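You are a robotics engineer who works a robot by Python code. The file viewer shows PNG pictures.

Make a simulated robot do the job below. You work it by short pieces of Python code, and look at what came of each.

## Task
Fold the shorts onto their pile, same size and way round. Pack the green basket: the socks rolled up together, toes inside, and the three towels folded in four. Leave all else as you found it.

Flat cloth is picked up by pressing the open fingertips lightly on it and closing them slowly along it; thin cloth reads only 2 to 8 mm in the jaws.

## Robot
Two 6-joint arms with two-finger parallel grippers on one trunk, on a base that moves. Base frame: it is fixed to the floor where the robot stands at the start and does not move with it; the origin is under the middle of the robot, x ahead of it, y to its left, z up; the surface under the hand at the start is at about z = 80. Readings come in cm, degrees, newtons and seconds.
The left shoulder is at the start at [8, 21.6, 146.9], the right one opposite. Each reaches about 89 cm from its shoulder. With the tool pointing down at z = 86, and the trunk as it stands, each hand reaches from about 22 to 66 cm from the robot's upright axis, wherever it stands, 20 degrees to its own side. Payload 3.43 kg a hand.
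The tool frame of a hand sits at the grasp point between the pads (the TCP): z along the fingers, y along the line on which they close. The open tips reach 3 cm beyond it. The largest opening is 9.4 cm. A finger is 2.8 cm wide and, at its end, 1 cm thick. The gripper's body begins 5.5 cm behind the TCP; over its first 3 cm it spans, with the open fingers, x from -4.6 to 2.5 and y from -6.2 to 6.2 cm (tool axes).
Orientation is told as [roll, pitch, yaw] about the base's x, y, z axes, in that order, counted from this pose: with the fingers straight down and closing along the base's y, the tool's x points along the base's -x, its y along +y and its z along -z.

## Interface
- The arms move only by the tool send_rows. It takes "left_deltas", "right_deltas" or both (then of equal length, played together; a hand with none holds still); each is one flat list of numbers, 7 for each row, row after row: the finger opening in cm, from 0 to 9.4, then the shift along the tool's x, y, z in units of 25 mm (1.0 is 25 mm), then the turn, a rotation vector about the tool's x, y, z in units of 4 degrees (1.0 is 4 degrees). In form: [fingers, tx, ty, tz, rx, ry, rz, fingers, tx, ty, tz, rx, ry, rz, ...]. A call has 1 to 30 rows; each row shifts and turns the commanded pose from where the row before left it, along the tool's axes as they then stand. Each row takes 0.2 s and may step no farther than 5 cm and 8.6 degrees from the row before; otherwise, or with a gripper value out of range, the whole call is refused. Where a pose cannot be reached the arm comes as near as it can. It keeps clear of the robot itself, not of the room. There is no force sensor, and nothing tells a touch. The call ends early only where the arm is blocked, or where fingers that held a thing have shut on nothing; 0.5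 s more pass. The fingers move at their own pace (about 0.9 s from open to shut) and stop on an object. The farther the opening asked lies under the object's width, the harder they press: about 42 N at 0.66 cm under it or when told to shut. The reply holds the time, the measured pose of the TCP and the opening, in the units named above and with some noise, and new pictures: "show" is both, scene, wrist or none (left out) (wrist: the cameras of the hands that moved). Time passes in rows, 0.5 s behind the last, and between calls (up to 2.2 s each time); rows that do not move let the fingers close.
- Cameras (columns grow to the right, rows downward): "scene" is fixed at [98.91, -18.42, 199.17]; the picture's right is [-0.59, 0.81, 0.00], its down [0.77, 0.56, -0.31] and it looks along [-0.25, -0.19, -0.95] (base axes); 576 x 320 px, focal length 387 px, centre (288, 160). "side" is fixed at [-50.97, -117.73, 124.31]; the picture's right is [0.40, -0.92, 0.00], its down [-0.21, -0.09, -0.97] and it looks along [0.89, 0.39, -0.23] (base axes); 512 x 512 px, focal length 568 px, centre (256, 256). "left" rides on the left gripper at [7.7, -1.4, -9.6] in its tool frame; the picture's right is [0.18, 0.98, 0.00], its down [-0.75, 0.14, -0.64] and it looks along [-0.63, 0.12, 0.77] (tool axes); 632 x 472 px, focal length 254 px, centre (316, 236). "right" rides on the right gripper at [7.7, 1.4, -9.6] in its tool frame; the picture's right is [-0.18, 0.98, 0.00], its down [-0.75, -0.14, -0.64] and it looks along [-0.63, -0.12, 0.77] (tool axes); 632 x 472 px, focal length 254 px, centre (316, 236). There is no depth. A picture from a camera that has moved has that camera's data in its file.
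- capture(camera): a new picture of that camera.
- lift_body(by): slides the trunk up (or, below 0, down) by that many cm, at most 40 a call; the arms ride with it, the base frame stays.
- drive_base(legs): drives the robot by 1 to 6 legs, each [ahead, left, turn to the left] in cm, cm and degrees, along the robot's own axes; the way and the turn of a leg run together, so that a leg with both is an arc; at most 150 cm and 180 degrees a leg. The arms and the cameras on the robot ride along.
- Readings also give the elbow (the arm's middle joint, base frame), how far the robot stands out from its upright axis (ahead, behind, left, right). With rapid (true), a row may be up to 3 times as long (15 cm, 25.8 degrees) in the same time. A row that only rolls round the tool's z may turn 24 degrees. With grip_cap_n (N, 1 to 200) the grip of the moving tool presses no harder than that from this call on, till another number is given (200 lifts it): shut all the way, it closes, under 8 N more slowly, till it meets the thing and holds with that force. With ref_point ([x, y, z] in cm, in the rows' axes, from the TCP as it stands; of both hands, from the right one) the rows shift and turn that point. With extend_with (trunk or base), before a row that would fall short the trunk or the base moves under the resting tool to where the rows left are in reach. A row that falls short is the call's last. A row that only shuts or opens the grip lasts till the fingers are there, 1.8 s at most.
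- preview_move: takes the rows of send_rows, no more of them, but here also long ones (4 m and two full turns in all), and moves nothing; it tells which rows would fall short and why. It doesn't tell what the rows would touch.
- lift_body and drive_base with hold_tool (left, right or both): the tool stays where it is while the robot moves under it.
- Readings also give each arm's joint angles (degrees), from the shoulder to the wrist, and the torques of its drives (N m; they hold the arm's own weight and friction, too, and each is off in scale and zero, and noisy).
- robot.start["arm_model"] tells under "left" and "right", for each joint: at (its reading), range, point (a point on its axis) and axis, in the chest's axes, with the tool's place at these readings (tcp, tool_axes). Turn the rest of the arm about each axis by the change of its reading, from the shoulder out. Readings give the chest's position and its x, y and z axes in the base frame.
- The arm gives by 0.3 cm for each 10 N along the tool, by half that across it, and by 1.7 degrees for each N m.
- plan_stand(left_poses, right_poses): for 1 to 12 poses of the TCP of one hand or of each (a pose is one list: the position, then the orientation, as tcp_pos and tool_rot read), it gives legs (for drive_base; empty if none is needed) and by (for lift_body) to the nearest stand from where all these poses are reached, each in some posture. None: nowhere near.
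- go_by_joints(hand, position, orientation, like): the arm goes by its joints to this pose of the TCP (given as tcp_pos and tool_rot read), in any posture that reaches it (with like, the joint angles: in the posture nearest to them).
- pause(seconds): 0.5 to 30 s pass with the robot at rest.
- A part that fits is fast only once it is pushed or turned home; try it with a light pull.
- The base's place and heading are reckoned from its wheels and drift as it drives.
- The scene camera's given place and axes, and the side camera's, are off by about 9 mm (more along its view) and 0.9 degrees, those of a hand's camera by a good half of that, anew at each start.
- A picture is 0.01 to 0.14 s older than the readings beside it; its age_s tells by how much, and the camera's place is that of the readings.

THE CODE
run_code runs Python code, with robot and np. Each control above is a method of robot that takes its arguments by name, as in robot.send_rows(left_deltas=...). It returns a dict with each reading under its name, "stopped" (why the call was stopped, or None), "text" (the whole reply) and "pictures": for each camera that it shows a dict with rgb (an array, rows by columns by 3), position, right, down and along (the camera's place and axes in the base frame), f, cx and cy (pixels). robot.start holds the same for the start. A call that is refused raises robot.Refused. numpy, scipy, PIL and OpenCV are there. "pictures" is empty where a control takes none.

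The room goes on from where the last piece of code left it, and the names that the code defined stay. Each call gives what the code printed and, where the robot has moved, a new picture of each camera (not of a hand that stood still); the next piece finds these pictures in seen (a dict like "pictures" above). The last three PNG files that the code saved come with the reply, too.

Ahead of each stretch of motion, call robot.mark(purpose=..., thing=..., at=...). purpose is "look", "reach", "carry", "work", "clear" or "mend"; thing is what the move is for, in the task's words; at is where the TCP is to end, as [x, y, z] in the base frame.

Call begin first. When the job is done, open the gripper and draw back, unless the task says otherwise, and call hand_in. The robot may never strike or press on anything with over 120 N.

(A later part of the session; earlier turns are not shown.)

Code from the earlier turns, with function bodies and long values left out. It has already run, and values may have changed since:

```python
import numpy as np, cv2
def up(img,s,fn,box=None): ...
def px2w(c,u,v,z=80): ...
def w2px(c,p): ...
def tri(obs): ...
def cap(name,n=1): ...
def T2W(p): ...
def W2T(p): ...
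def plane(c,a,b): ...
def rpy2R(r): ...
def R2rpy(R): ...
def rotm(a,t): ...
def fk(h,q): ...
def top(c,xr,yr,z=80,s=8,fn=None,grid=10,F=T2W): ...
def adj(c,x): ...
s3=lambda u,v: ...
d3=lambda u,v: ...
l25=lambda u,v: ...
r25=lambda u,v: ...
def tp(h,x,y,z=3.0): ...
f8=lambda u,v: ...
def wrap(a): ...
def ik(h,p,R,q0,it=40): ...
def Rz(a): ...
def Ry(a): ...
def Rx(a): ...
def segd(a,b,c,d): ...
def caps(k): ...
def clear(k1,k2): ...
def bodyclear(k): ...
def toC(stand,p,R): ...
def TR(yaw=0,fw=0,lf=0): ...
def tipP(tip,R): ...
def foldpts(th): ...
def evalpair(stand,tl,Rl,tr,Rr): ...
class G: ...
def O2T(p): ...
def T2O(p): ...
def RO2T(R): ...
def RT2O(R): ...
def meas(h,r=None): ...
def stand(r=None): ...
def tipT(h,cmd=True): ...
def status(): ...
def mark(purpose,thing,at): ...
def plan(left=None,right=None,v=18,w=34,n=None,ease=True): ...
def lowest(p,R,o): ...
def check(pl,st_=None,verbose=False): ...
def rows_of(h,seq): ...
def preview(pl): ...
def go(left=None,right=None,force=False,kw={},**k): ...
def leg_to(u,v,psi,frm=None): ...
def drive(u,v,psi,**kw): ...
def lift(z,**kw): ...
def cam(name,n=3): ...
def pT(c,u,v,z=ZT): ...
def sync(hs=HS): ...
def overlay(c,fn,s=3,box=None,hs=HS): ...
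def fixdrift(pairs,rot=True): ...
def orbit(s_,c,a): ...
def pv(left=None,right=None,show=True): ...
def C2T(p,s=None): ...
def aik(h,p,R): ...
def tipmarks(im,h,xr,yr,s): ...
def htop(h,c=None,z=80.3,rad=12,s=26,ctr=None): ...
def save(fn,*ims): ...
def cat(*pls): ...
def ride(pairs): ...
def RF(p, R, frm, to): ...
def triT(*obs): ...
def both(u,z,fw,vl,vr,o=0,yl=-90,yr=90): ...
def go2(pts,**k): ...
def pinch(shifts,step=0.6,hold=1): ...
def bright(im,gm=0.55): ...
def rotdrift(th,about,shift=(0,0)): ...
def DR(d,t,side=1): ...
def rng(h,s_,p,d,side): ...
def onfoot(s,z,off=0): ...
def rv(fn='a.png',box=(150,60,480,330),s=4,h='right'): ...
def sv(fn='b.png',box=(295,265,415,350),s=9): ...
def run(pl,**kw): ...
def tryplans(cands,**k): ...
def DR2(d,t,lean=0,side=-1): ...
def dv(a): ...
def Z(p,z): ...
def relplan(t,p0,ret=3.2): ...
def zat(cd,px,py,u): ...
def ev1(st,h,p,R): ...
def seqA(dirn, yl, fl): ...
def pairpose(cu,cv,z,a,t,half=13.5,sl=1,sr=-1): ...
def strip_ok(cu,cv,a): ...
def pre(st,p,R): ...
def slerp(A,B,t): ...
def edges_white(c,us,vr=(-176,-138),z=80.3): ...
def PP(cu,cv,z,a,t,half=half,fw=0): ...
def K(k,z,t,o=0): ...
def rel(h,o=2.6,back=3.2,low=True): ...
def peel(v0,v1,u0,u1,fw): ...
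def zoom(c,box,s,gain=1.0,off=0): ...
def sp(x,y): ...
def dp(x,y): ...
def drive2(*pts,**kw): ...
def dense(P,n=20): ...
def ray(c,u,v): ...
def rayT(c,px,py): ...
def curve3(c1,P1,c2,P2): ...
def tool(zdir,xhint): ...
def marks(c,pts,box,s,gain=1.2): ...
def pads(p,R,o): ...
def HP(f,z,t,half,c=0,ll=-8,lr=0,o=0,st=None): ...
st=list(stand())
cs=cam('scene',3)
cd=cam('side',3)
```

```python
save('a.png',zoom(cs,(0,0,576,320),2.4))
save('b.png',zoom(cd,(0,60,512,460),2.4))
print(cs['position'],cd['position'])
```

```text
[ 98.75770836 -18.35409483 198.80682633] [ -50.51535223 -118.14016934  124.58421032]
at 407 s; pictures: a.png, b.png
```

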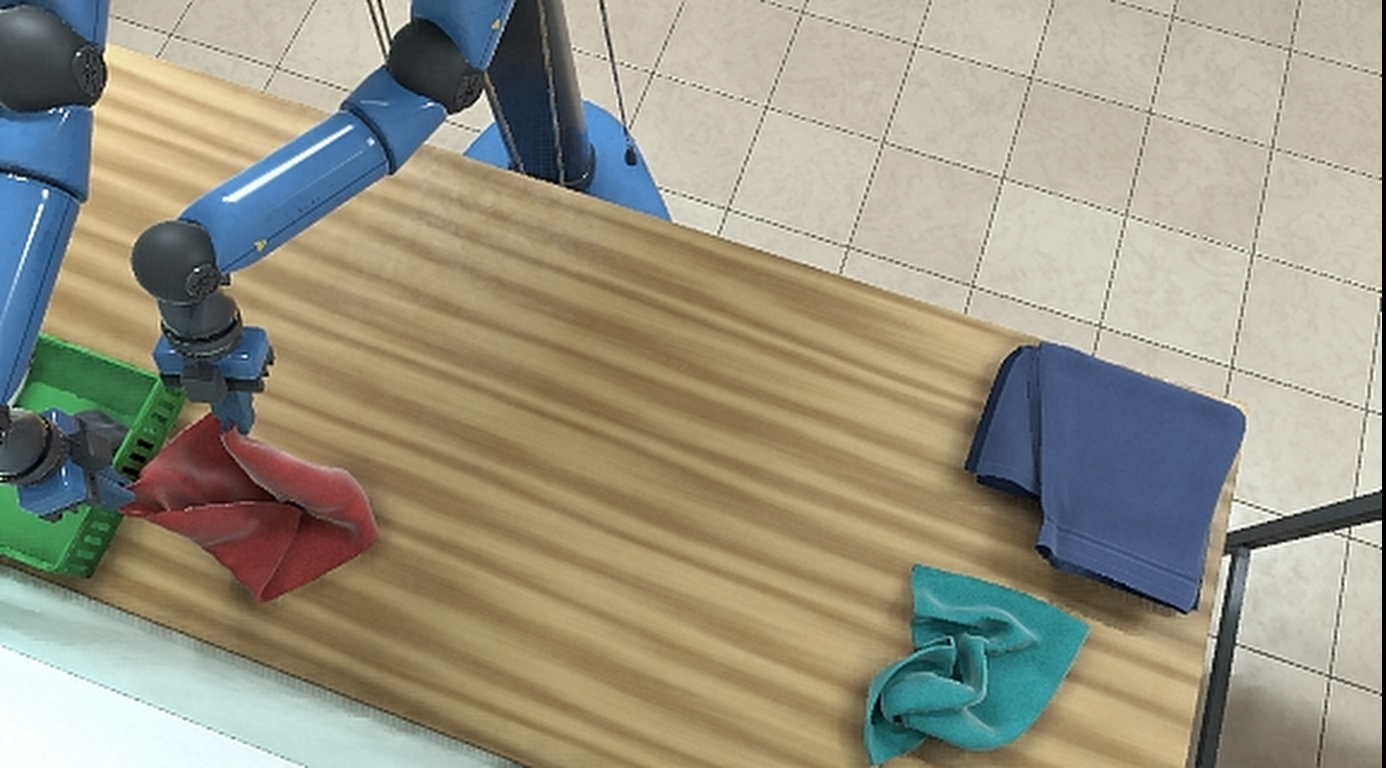

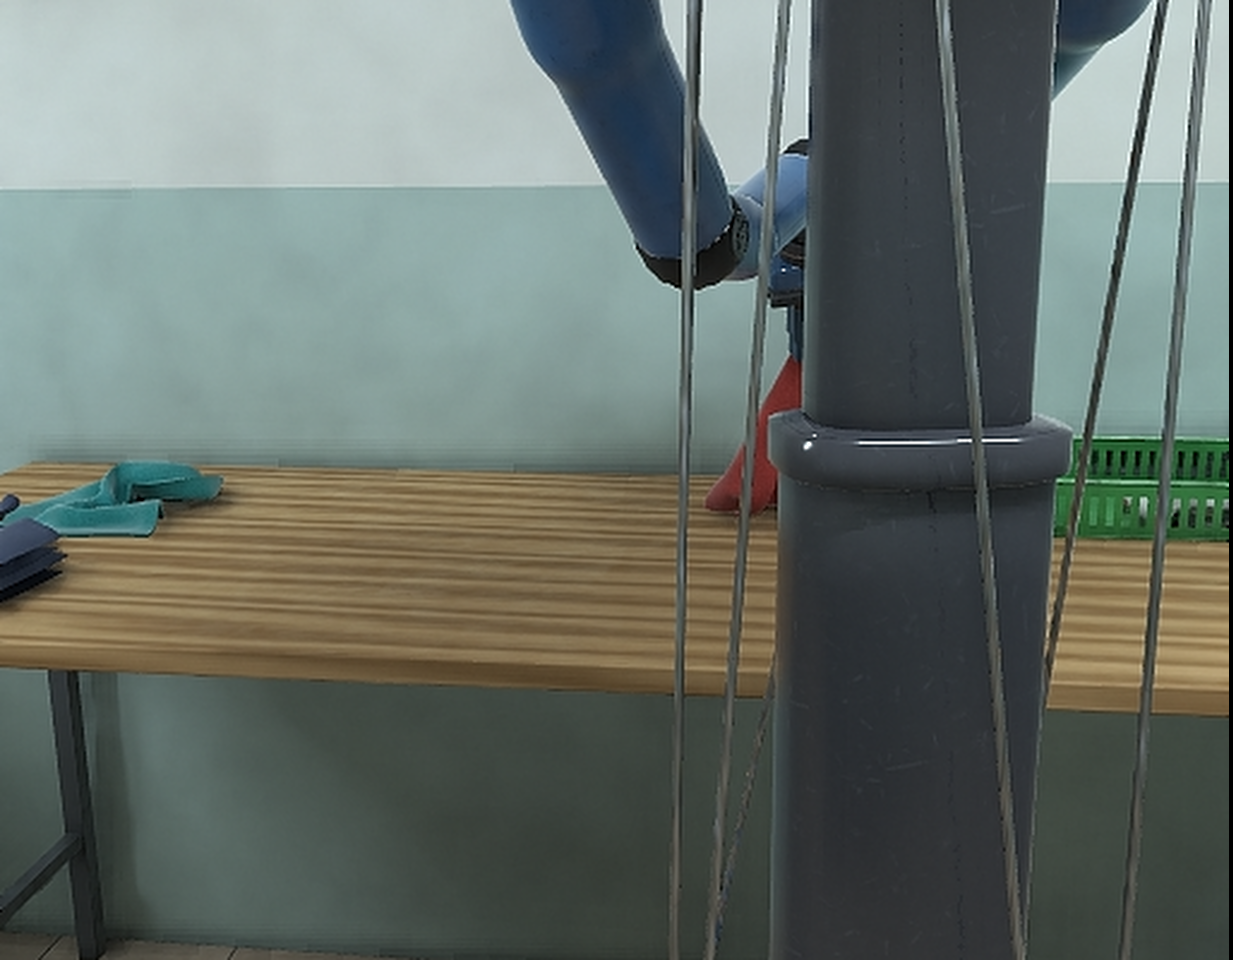

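```python
cl=cam('left',2); cr=cam('right',2)
save('a.png',bright(zoom(cl,(0,0,632,472),1.4)),bright(zoom(cr,(0,0,632,472),1.4)))
save('b.png',zoom(cs,(20,130,200,280),7))
pL,RL=tipT('left'); pR,RR=tipT('right')
print(RL.round(2)); print(RR.round(2))
a,b=HP(56,109,26,18.2); print(a,b)
print(evalpair(stand(),a[0],a[1],b[0],b[1])[:6])
```

```text
[[-0.85 -0.31  0.42]
 [-0.33  0.94  0.02]
 [-0.41 -0.12 -0.91]]
[[ 0.69 -0.72  0.08]
 [-0.73 -0.68  0.07]
 [ 0.   -0.1  -0.99]]
(array([ 63.39347057, -74.03198411, 109.        ]), array([[-0.22559959,  0.88905837,  0.39834663],
       [ 0.96422802,  0.14535512,  0.22166691],
       [ 0.1391731 ,  0.43410495, -0.89004704]]), 0) (array([  71.68599812, -109.47481112,  109.        ]), array([[ 2.27816691e-01, -8.75159393e-01,  4.26843756e-01],
       [-9.73704039e-01, -2.04760286e-01,  9.98682642e-02],
       [-8.77192268e-18, -4.38371147e-01, -8.98794046e-01]]), 0)
(np.float64(3.561108921390044), np.float64(3.593781504788666), np.float64(23.46106444476934), np.float64(11.256599501957371), array([  -9.48673127,   16.40549067,    0.        ,  120.3038629 ,
        -12.13239688, -111.43889108,  -89.34660502]), array([  -5.09674697,   16.15510038,    0.        ,  121.17884487,
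         -2.39735092, -111.4062185 ,  -86.29217654]))
at 407 s; pictures: a.png, b.png
```

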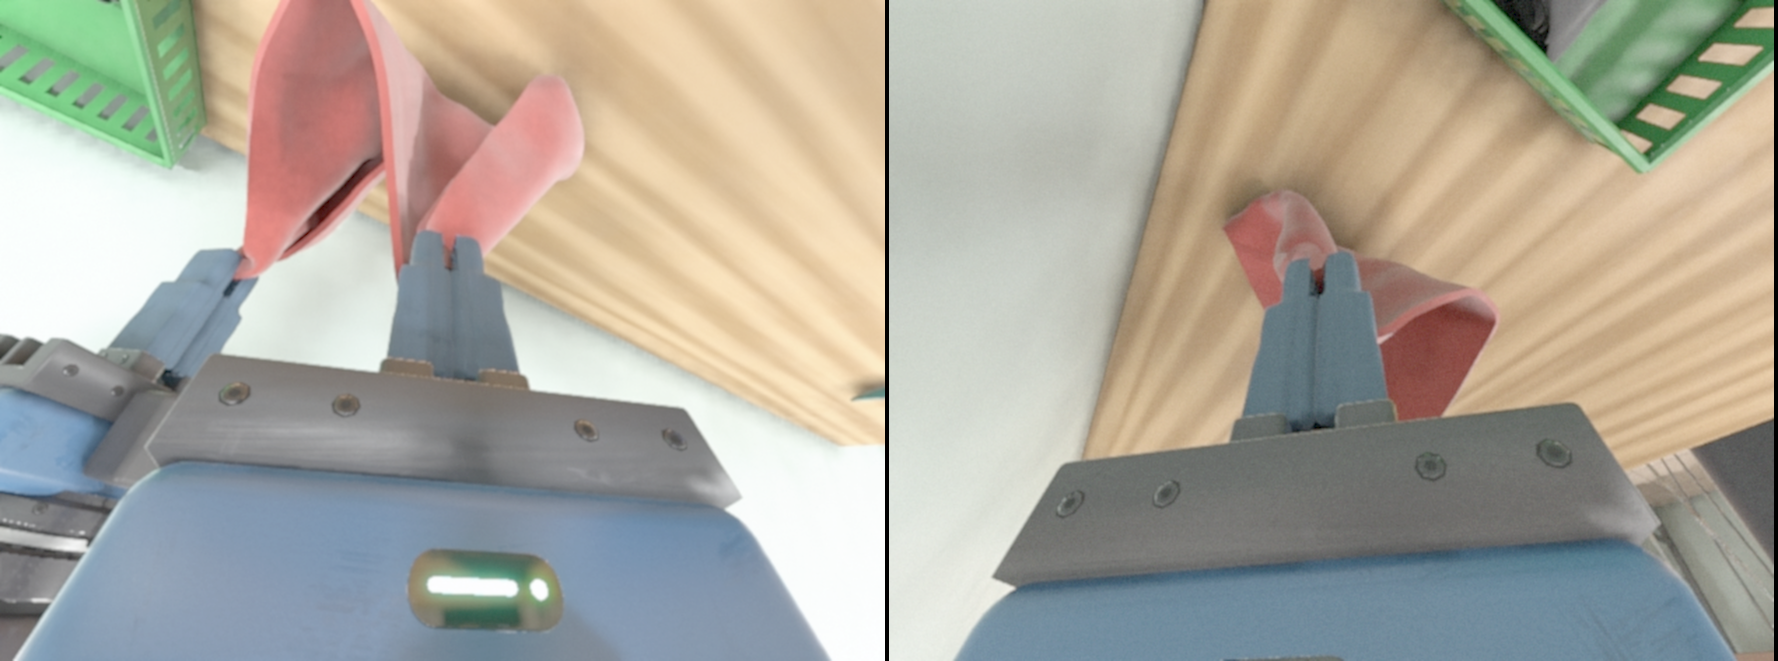

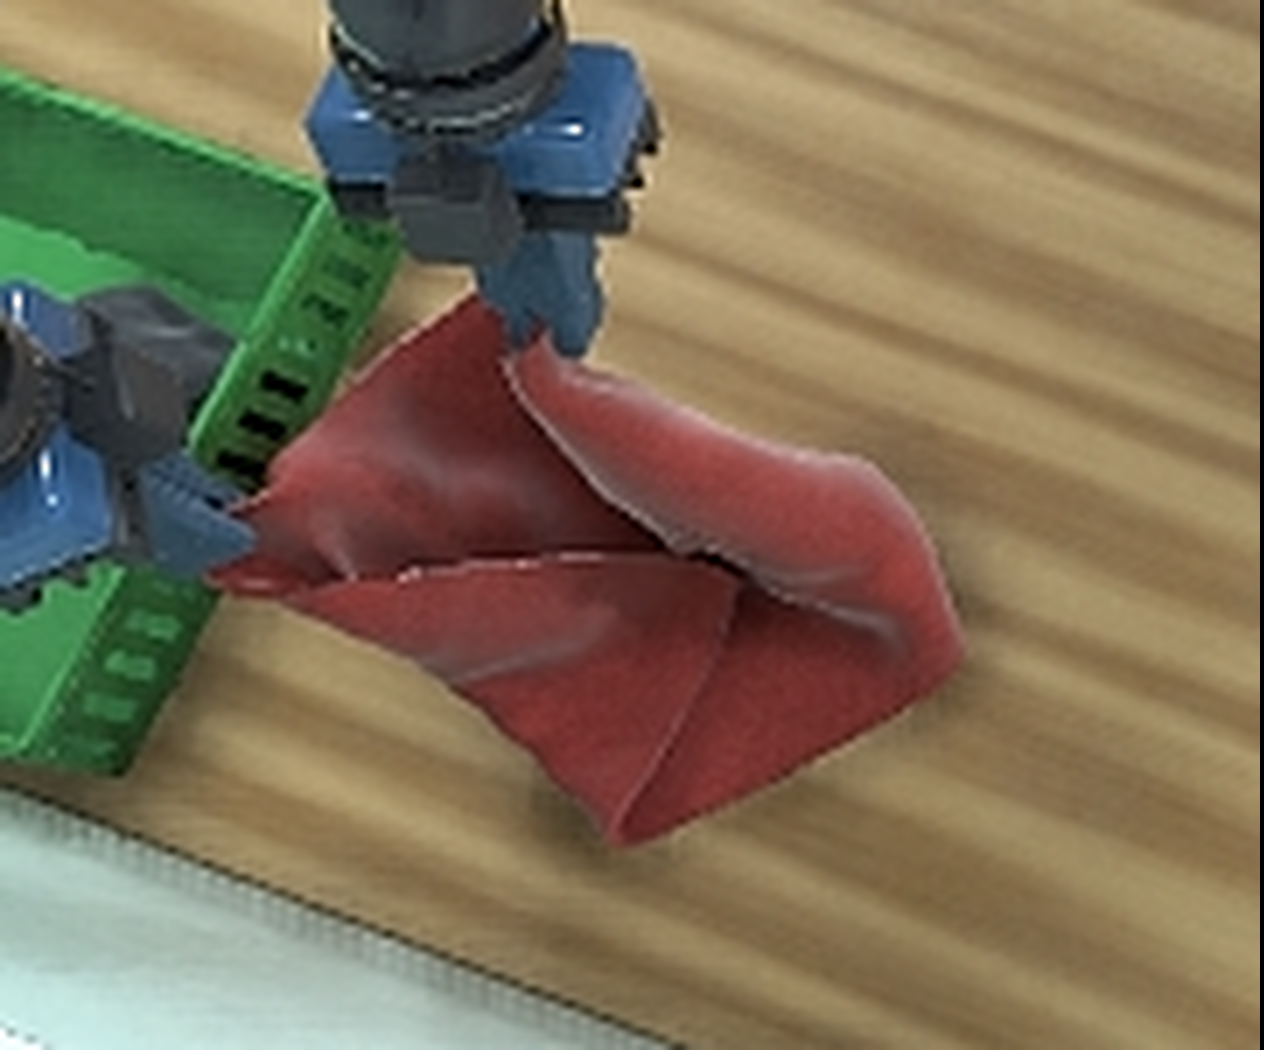

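```python
a,b=HP(57,109,26,12,c=2,ll=-14)
pL,RL=tipT('left'); pR,RR=tipT('right')
mL=(pL*0.5+a[0]*0.5+[0,0,1],slerp(RL,a[1],0.5),0); mR=(pR*0.5+b[0]*0.5+[0,0,1],slerp(RR,b[1],0.5),0)
pl=plan([mL,a],[mR,b],v=14,w=34); m=check(pl,verbose=True)
print(a[0],b[0])
```

```text
0 [24.6  4.9  4.4 14.6 29.4 19.1 37.1] [-32.  39.   0.  68.  -9. -83.  36.] [   2.   57.    0.   32.    3.  -84. -122.]
1 [25.2 11.8  4.7 14.4 27.5 19.7 36.6] [-32.  38.   0.  71. -10. -86.  30.] [   2.   53.    0.   43.    3.  -89. -120.]
2 [25.7 20.9  5.3 14.1 25.6 20.5 36. ] [-31.  36.   0.  74. -10. -89.  22.] [   1.   48.    0.   53.    3.  -93. -117.]
3 [22.6 18.9  5.9 13.9 24.1 21.3 35.6] [-30.  35.   0.  78. -10. -92.  14.] [   0.   45.    0.   61.    3.  -96. -114.]
4 [19.6 16.4  6.3 13.7 22.7 22.1 35.1] [-29.  34.   0.  81. -11. -95.   7.] [  -1.   42.    0.   68.    3.  -99. -111.]
5 [16.9 14.4  6.7 13.6 21.5 22.8 34.7] [-29.  33.   0.  84. -12. -98.  -1.] [  -1.   39.    0.   74.    3. -101. -108.]
6 [14.4 12.7  7.1 13.4 20.4 23.5 34.3] [ -28.   32.    0.   87.  -12. -101.   -9.] [  -2.   36.    0.   79.    3. -102. -106.]
7 [12.1 11.2  7.5 13.2 19.3 24.1 33.9] [ -27.   31.    0.   90.  -13. -103.  -16.] [  -3.   34.    0.   84.    2. -104. -103.]
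8 [10.  10.   7.8 13.1 18.3 24.7 33.5] [ -26.   30.    0.   93.  -14. -105.  -24.] [  -4.   32.    0.   89.    2. -105. -100.]
9 [ 8.2  9.   7.9 12.9 17.3 25.3 33.1] [ -25.   29.    0.   96.  -15. -107.  -31.] [  -6.   30.    0.   93.    1. -106.  -97.]
10 [ 6.7  8.1  8.  12.7 16.4 25.8 32.7] [ -24.   28.    0.   99.  -16. -108.  -38.] [  -7.   28.    0.   97.    0. -107.  -94.]
11 [ 5.6  7.3  8.1 12.4 15.4 26.4 32.3] [ -23.   26.    0.  101.  -17. -109.  -46.] [  -8.   27.    0.  101.   -1. -108.  -92.]
12 [ 4.7  6.6  8.2 12.2 14.5 26.9 31.8] [ -22.   25.    0.  104.  -18. -110.  -54.] [ -10.   25.    0.  104.   -2. -108.  -89.]
13 [ 4.1  6.   8.3 11.9 13.7 27.3 31.3] [ -21.   24.    0.  107.  -19. -111.  -62.] [ -11.   24.    0.  108.   -3. -109.  -86.]
14 [ 3.8  5.5  8.4 11.5 12.8 27.8 30.8] [ -20.   22.    0.  110.  -20. -111.  -71.] [ -13.   22.    0.  111.   -5. -110.  -83.]
15 [ 3.9  5.1  8.7 11.2 12.  28.1 30.4] [ -19.   21.    0.  113.  -21. -111.  -79.] [ -15.   21.    0.  114.   -6. -110.  -80.]
16 [ 4.   4.9  8.8 11.  11.4 28.2 30.1] [ -18.   20.    0.  114.  -21. -111.  -85.] [ -16.   20.    0.  115.   -7. -110.  -78.]
17 [ 4.1  4.8  8.9 10.9 11.2 28.2 30. ] [ -18.   19.    0.  115.  -22. -111.  -87.] [ -17.   19.    0.  116.   -8. -110.  -78.]
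rows 18 min [margL margR arms bodyL bodyR tip elbow] [ 3.8  4.8  4.4 10.9 11.2 19.1 30. ] at [14 17  0 17 17  0 17] max dq 11.0
[ 65.32400471 -77.89372438 109.        ] [  70.79160529 -101.26262131  109.        ]
at 407 s; pictures: none, as the robot has not moved
```

```python
mark('work','red towel',(a[0]+b[0])/2)
run(pl); status()
cs=cam('scene',3); cl=cam('left',2); cr=cam('right',2); cd=cam('side',2)
save('a.png',bright(zoom(cl,(0,0,632,472),1.4)),bright(zoom(cr,(0,0,632,472),1.4)))
save('b.png',zoom(cs,(40,60,280,260),4),zoom(cd,(180,120,420,320),4))
```

```text
t 411.2 stopped None stand [  13.  -104.5   13.2  143. ]
  left tip [ 65.26 -77.94 109.15] err [-0.07 -0.04  0.15] rpy [ 25.8  13.8 -76.8] open 0.35 q [-18.1, 19.4, 0.0, 115.2, -21.4, -111.5, -87.1] tq [-1.16, 14.74, -0.5, 7.12, -0.37, 0.32, 0.06]
  right tip [  70.79 -101.24  109.11] err [0.   0.03 0.11] rpy [-2.590e+01 -1.000e-01  1.031e+02] open 0.41 q [-16.6, 19.6, 0.0, 116.1, -7.5, -110.6, -77.6] tq [0.42, 10.77, -0.28, 4.92, -0.15, 0.9, 0.07]
at 413 s; pictures: scene, right, left, side, a.png, b.png
```

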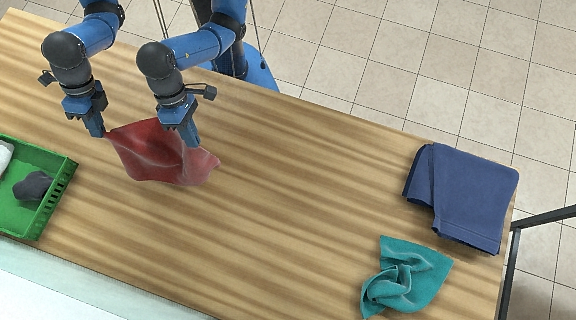

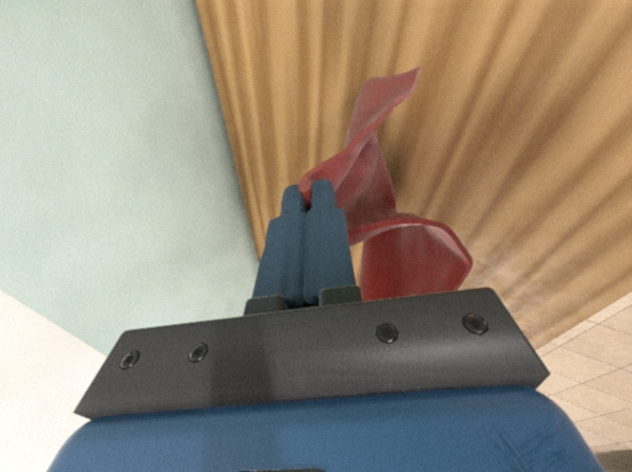

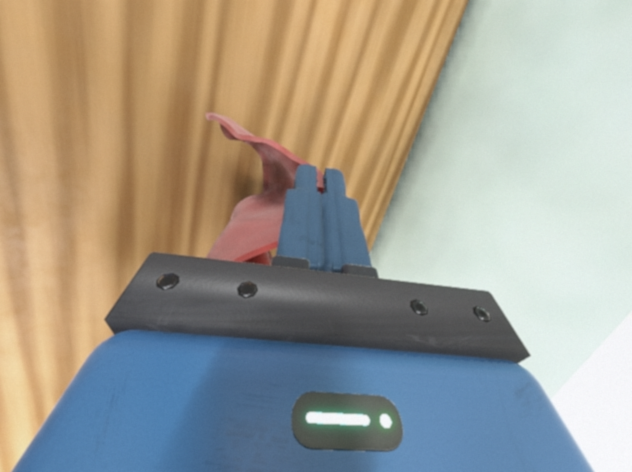

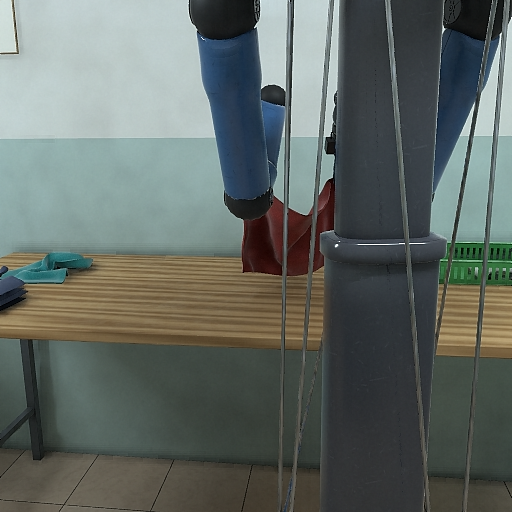

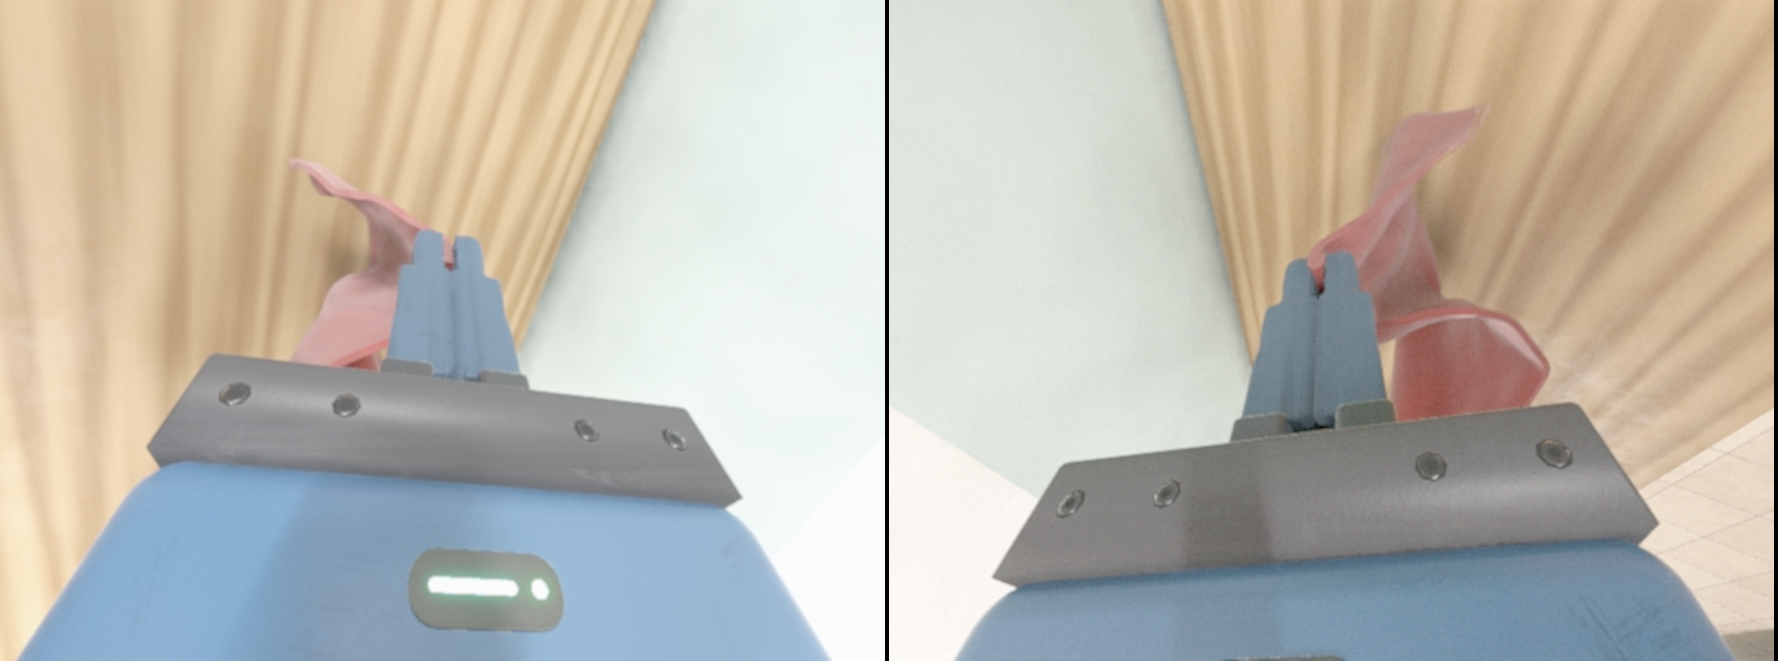

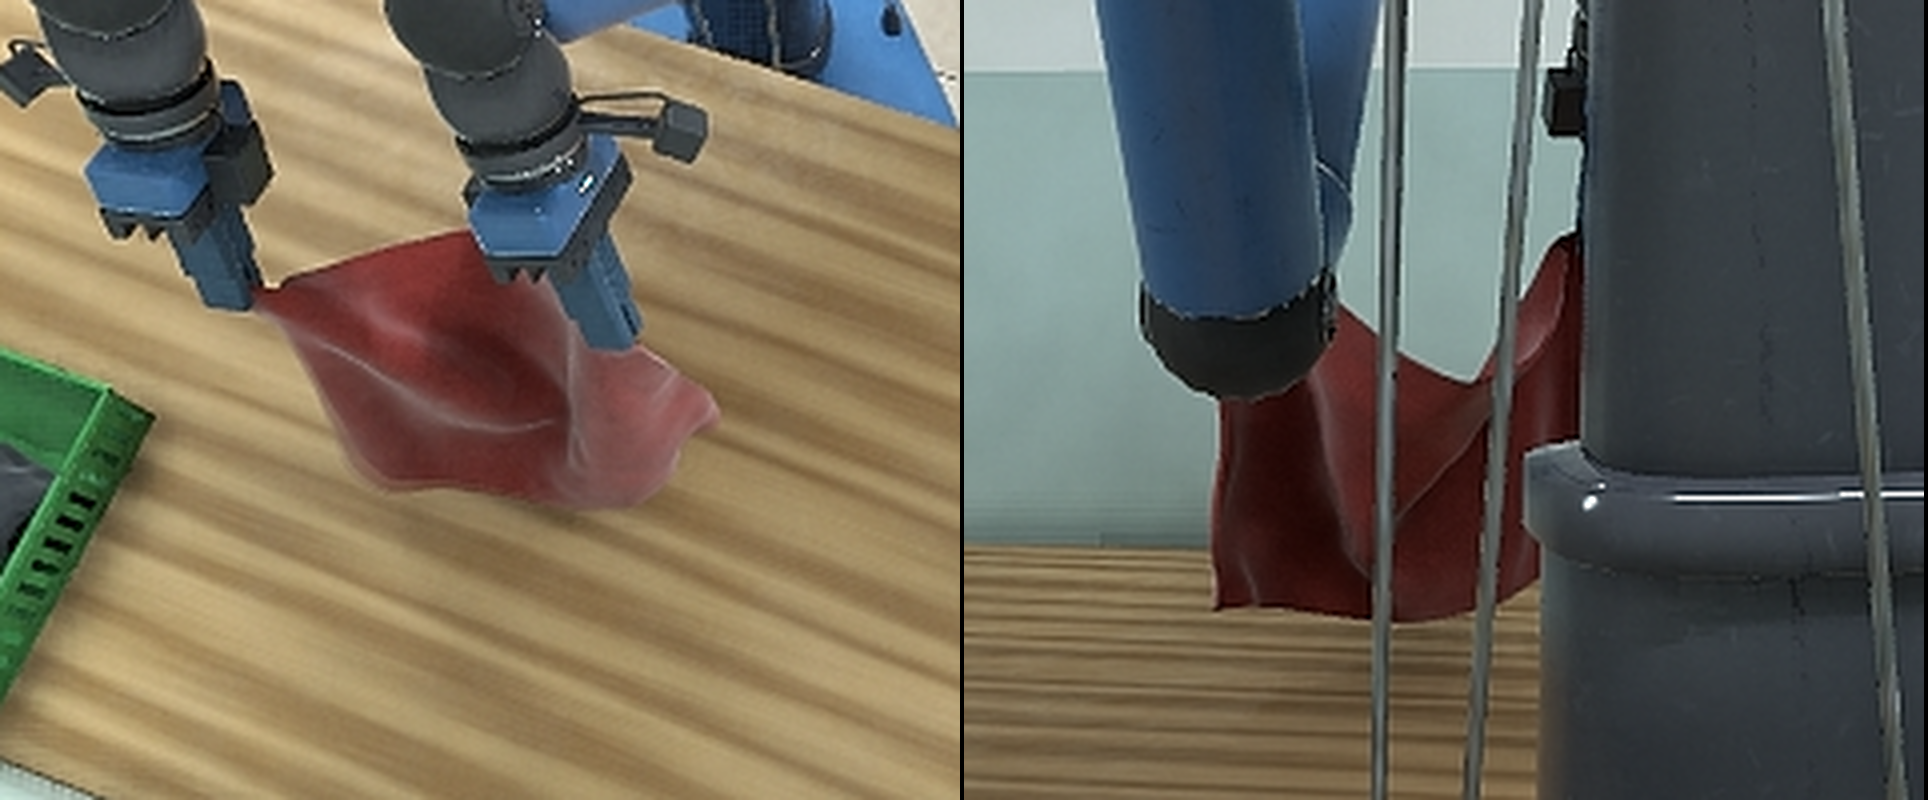

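```python
a,b=HP(56,109,26,18.3,c=2,ll=-8)
mark('work','red towel',(a[0]+b[0])/2)
go2([(a,b)],v=9); status()
cs=cam('scene',3); cl=cam('left',2); cr=cam('right',2); cd=cam('side',2)
save('a.png',bright(zoom(cl,(180,60,460,300),3.2)),bright(zoom(cr,(180,60,460,300),3.2)))
save('b.png',zoom(cs,(40,60,280,260),4),zoom(cd,(180,120,420,320),4))
```

```text
rows 6 min [margL margR arms bodyL bodyR tip elbow] [ 3.8  3.6 10.2 11.  11.2 28.2 29.2] at [5 5 0 0 0 0 5] max dq 3.0
t 414.8 stopped None stand [  13.  -104.5   13.2  143. ]
  left tip [ 62.79 -71.98 109.19] err [-0.1   0.01  0.19] rpy [ 26.1   8.1 -76.7] open 0.35 q [-6.4, 16.1, 0.0, 121.3, -10.9, -111.6, -91.7] tq [-1.44, 14.0, -0.67, 6.52, -0.2, 0.44, 0.06]
  right tip [  71.21 -107.5   109.04] err [-0.01  0.12  0.04] rpy [-25.9  -0.2 103.1] open 0.41 q [-8.0, 16.6, 0.0, 120.8, -3.6, -111.6, -84.0] tq [0.6, 9.57, -0.21, 4.94, -0.15, 0.76, 0.03]
at 417 s; pictures: scene, right, left, side, a.png, b.png
```

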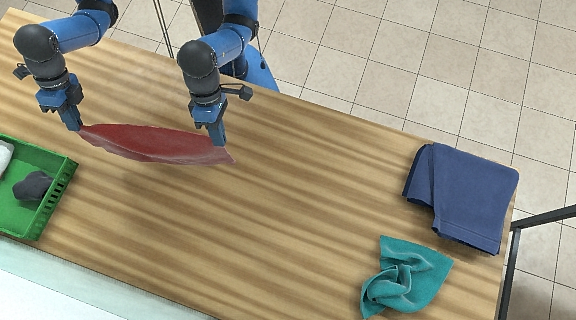

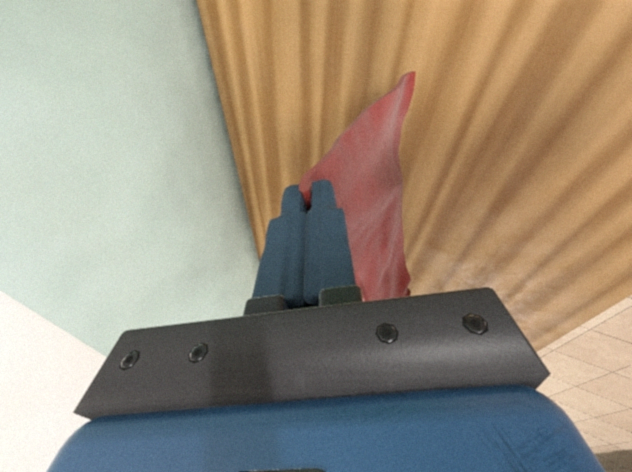

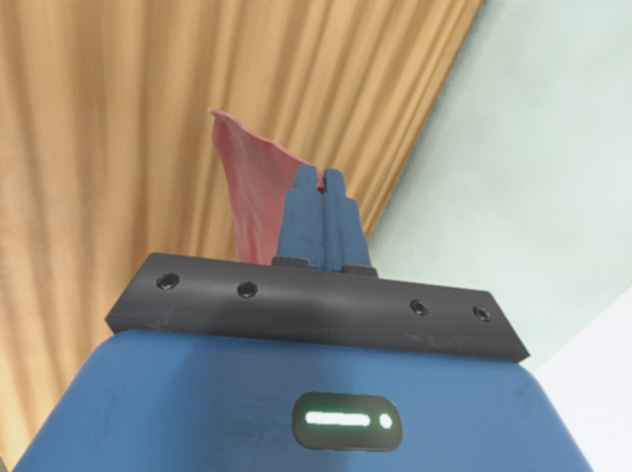

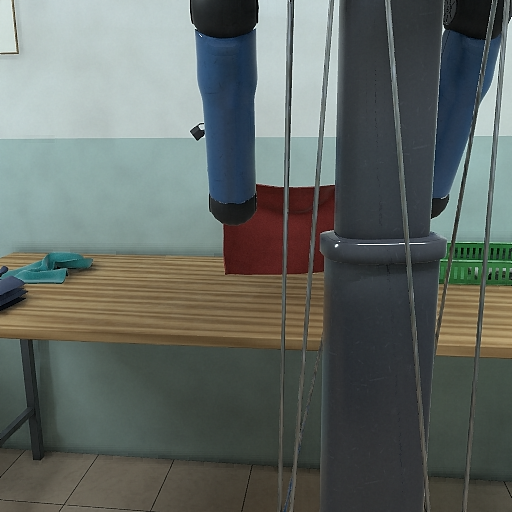

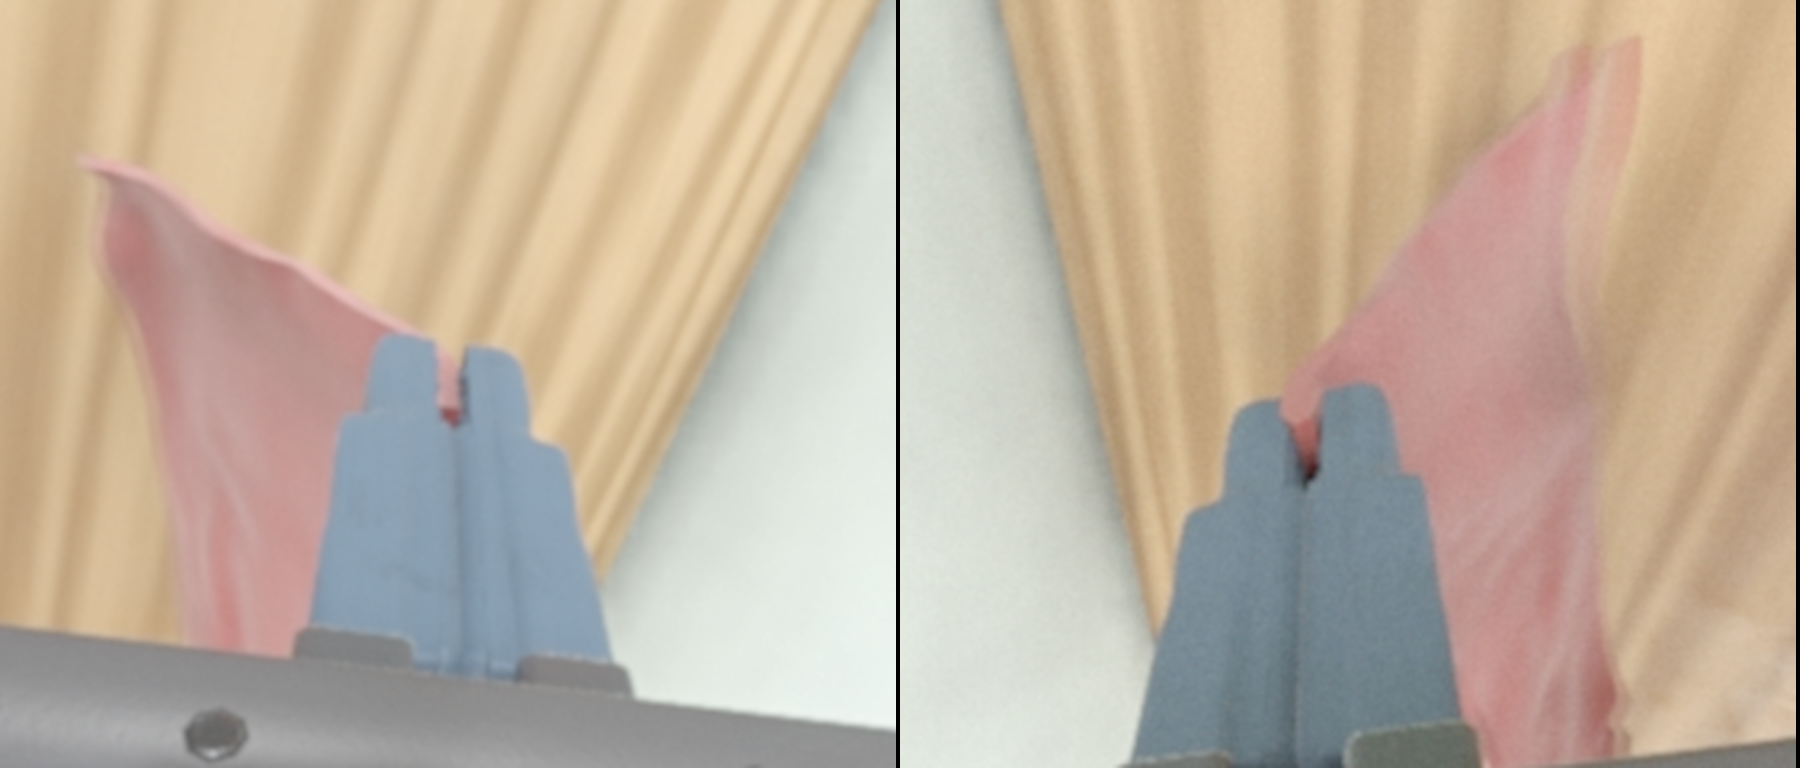

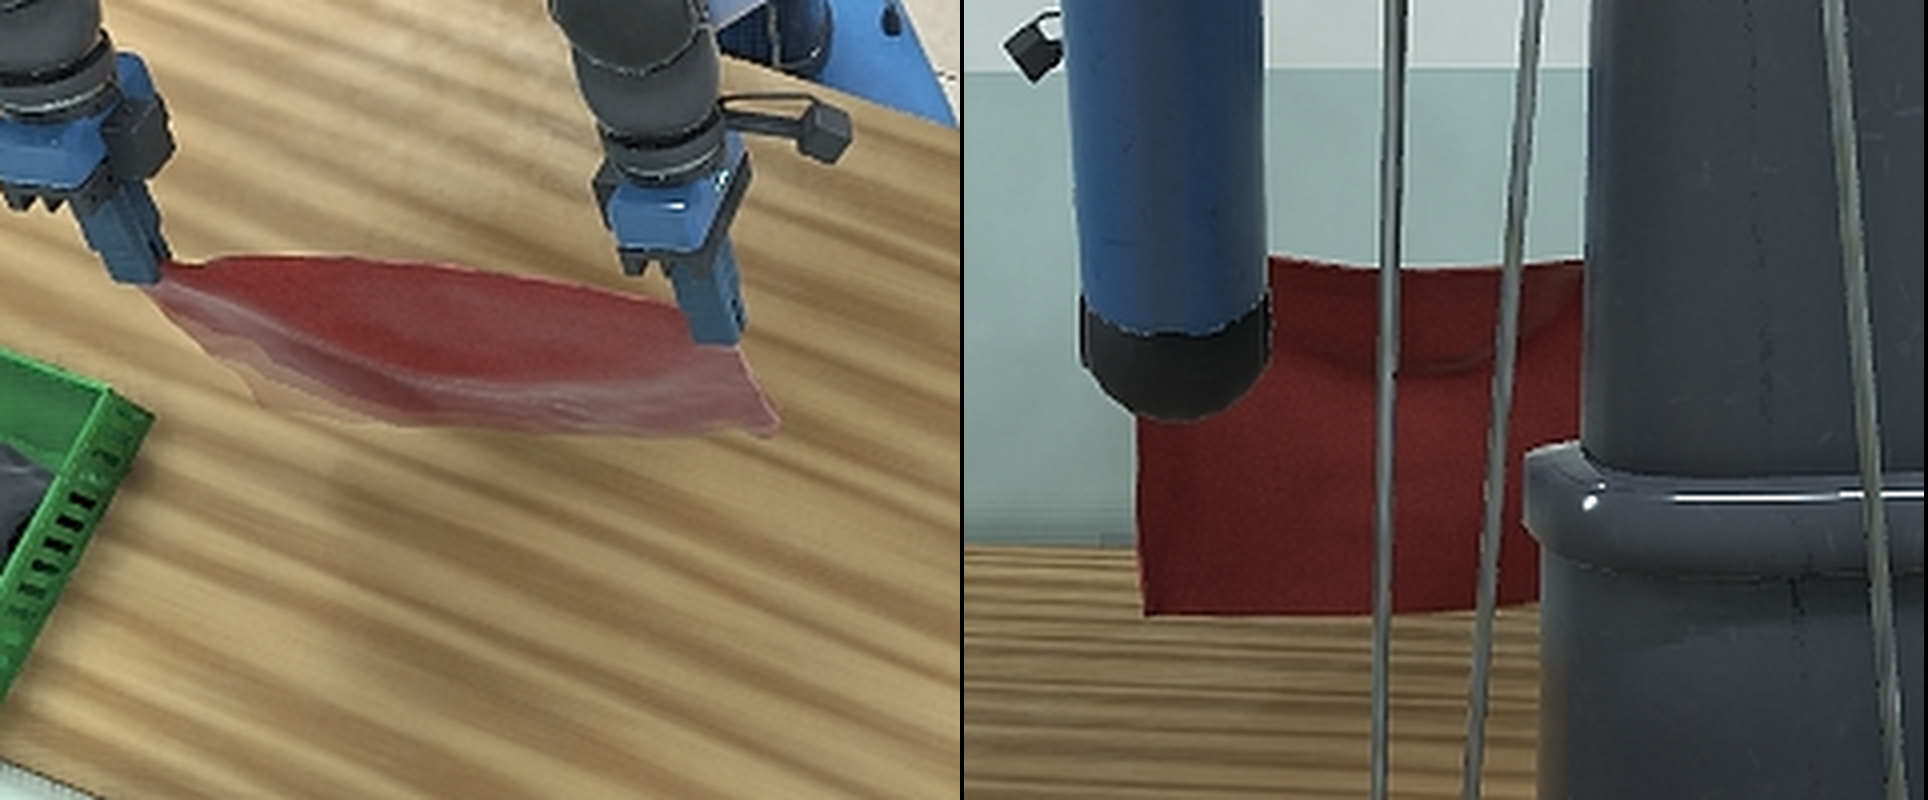

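```python
cs=cam('scene',1); cl=cam('left',1); cr=cam('right',1); cd=cam('side',1)
save('a.png',bright(zoom(cl,(180,60,460,300),3)),bright(zoom(cr,(180,60,460,300),3)))
save('b.png',zoom(cs,(60,100,260,180),8))
save('c.png',zoom(cd,(200,160,360,300),7,1.5))
```

```text
at 419 s; pictures: a.png, b.png, c.png
```

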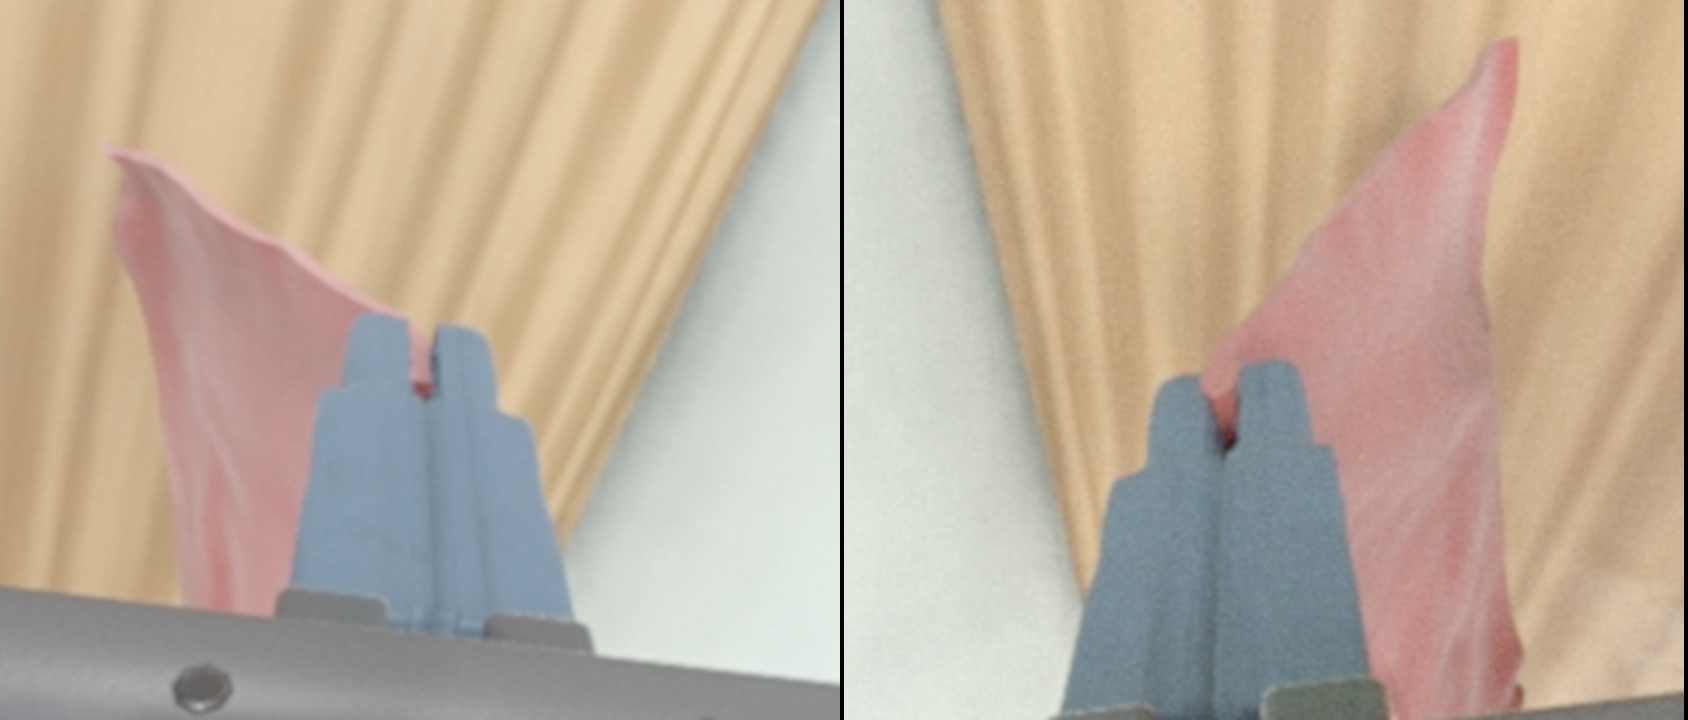

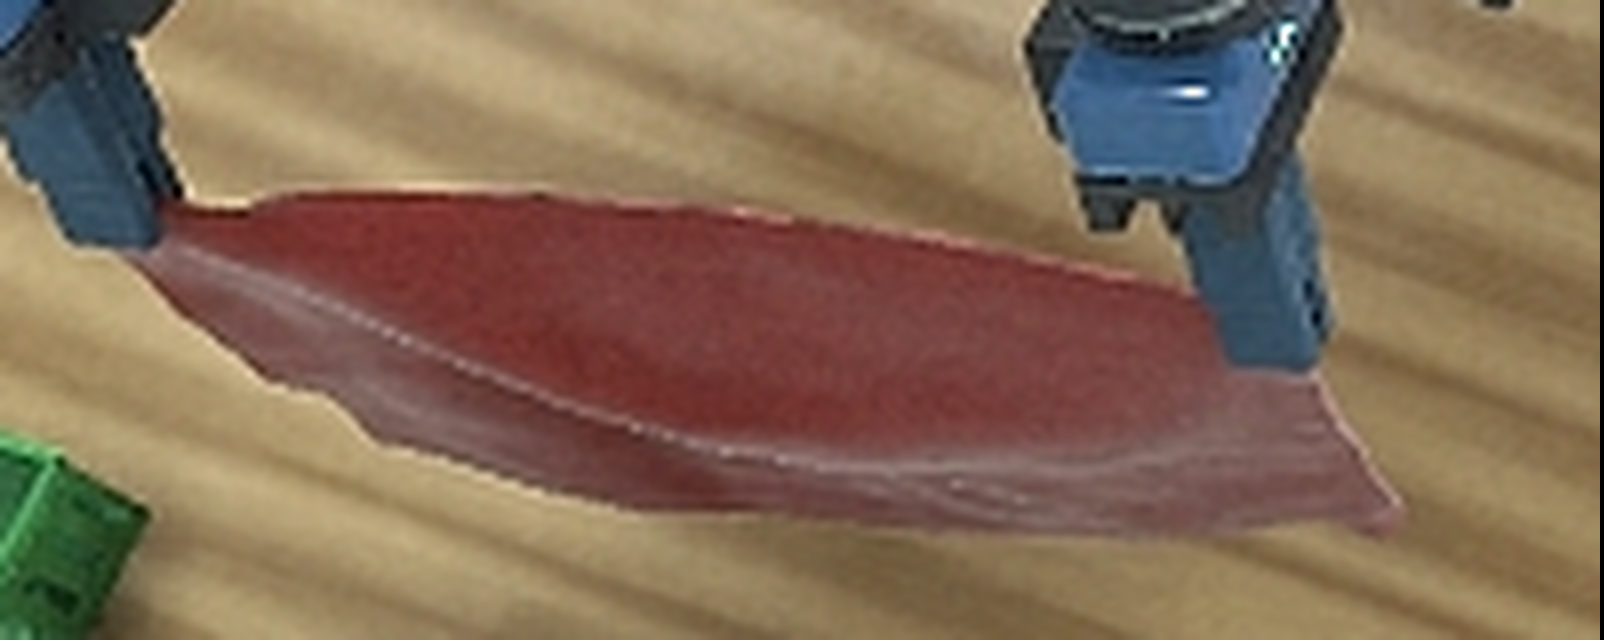

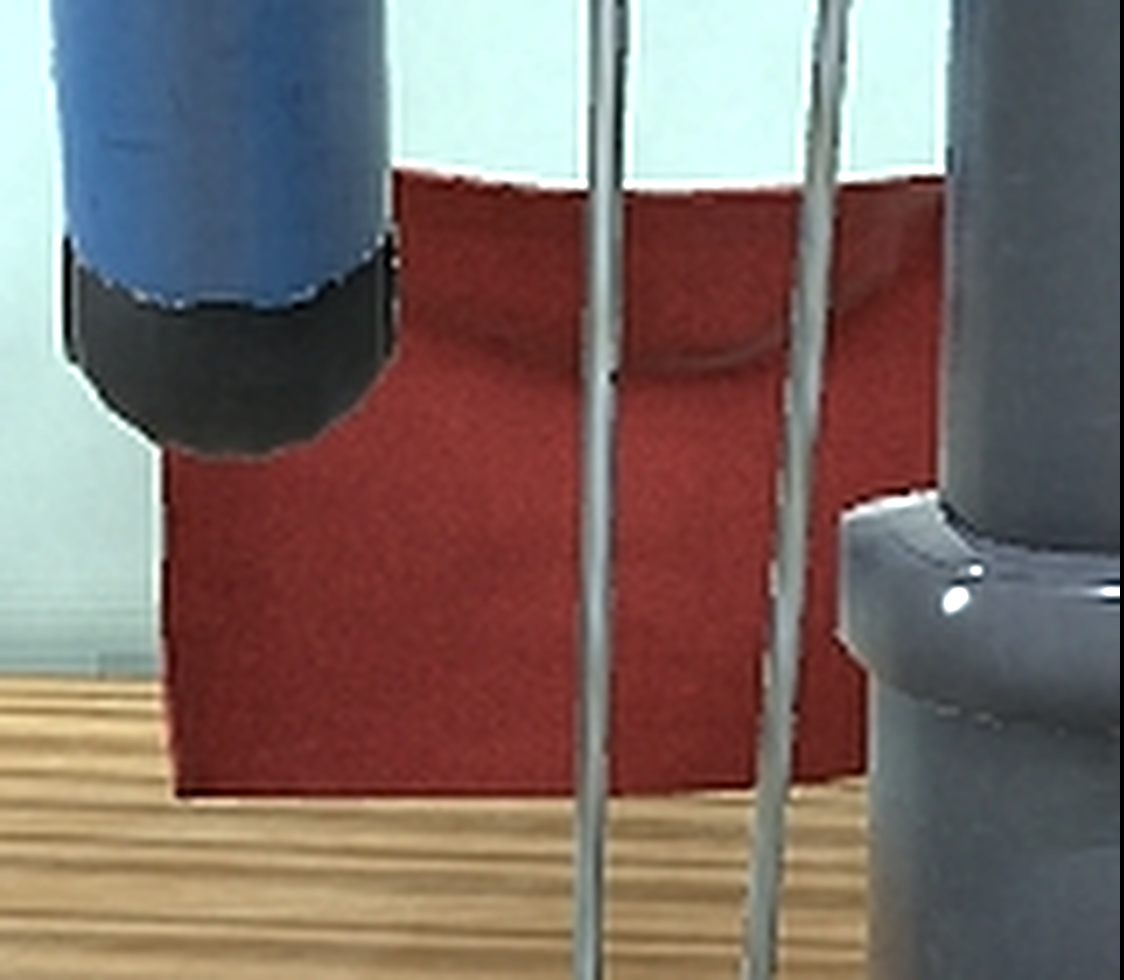

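```python
print('BL',triT((cs,60+1400/8,100+520/8),(cd,200+176/7,160+798/7),(cl,180+108/3,60+150/3)))
print('BR',triT((cs,60+378/8,100+442/8),(cr,180+(1518-844)/3,60+38/3)))
P1=[(60+x/8,100+y/8) for x,y in [(300,192),(450,188),(600,200),(750,214),(900,236),(1050,265),(1190,295)]]
P2=[(200+x/7,160+y/7) for x,y in [(300,152),(395,168),(500,184),(600,190),(700,192),(800,188),(940,177),(1100,160)]]
curve3(cs,P1,cd,P2)
print(tipT('left')[0],tipT('right')[0])
```

```text
BL (array([ 61.5, -72.1,  85.3]), [array([ 0.8, -0.7]), array([0.5, 0.3]), array([2.3, 1. ])])
BR (array([  71.6, -109.5,   86.8]), [array([ 1.3, -1.3]), array([-4.3, -2.6])])
[ 97.5 124. ] [(6.5, [68.8, -103.5, 108.5], 0.08)]
[116.2 123.5] [(5.8, [67.0, -99.3, 108.3], 0.02)]
[135. 125.] [(4.9, [65.8, -94.8, 108.1], 0.06)]
[153.8 126.8] [(3.6, [64.6, -90.1, 108.1], 0.0)]
[172.5 129.5] [(2.2, [63.9, -85.2, 108.4], 0.03)]
[191.2 133.1] [(0.9, [63.4, -80.1, 109.1], 0.03)]
[208.8 136.9] [(np.float64(0.0), [62.9, -75.5, 109.3], 1.43)]
[ 62.88353224 -71.98971231 109.        ] [  71.22162314 -107.62728014  109.        ]
at 419 s; pictures: none, as the robot has not moved
```

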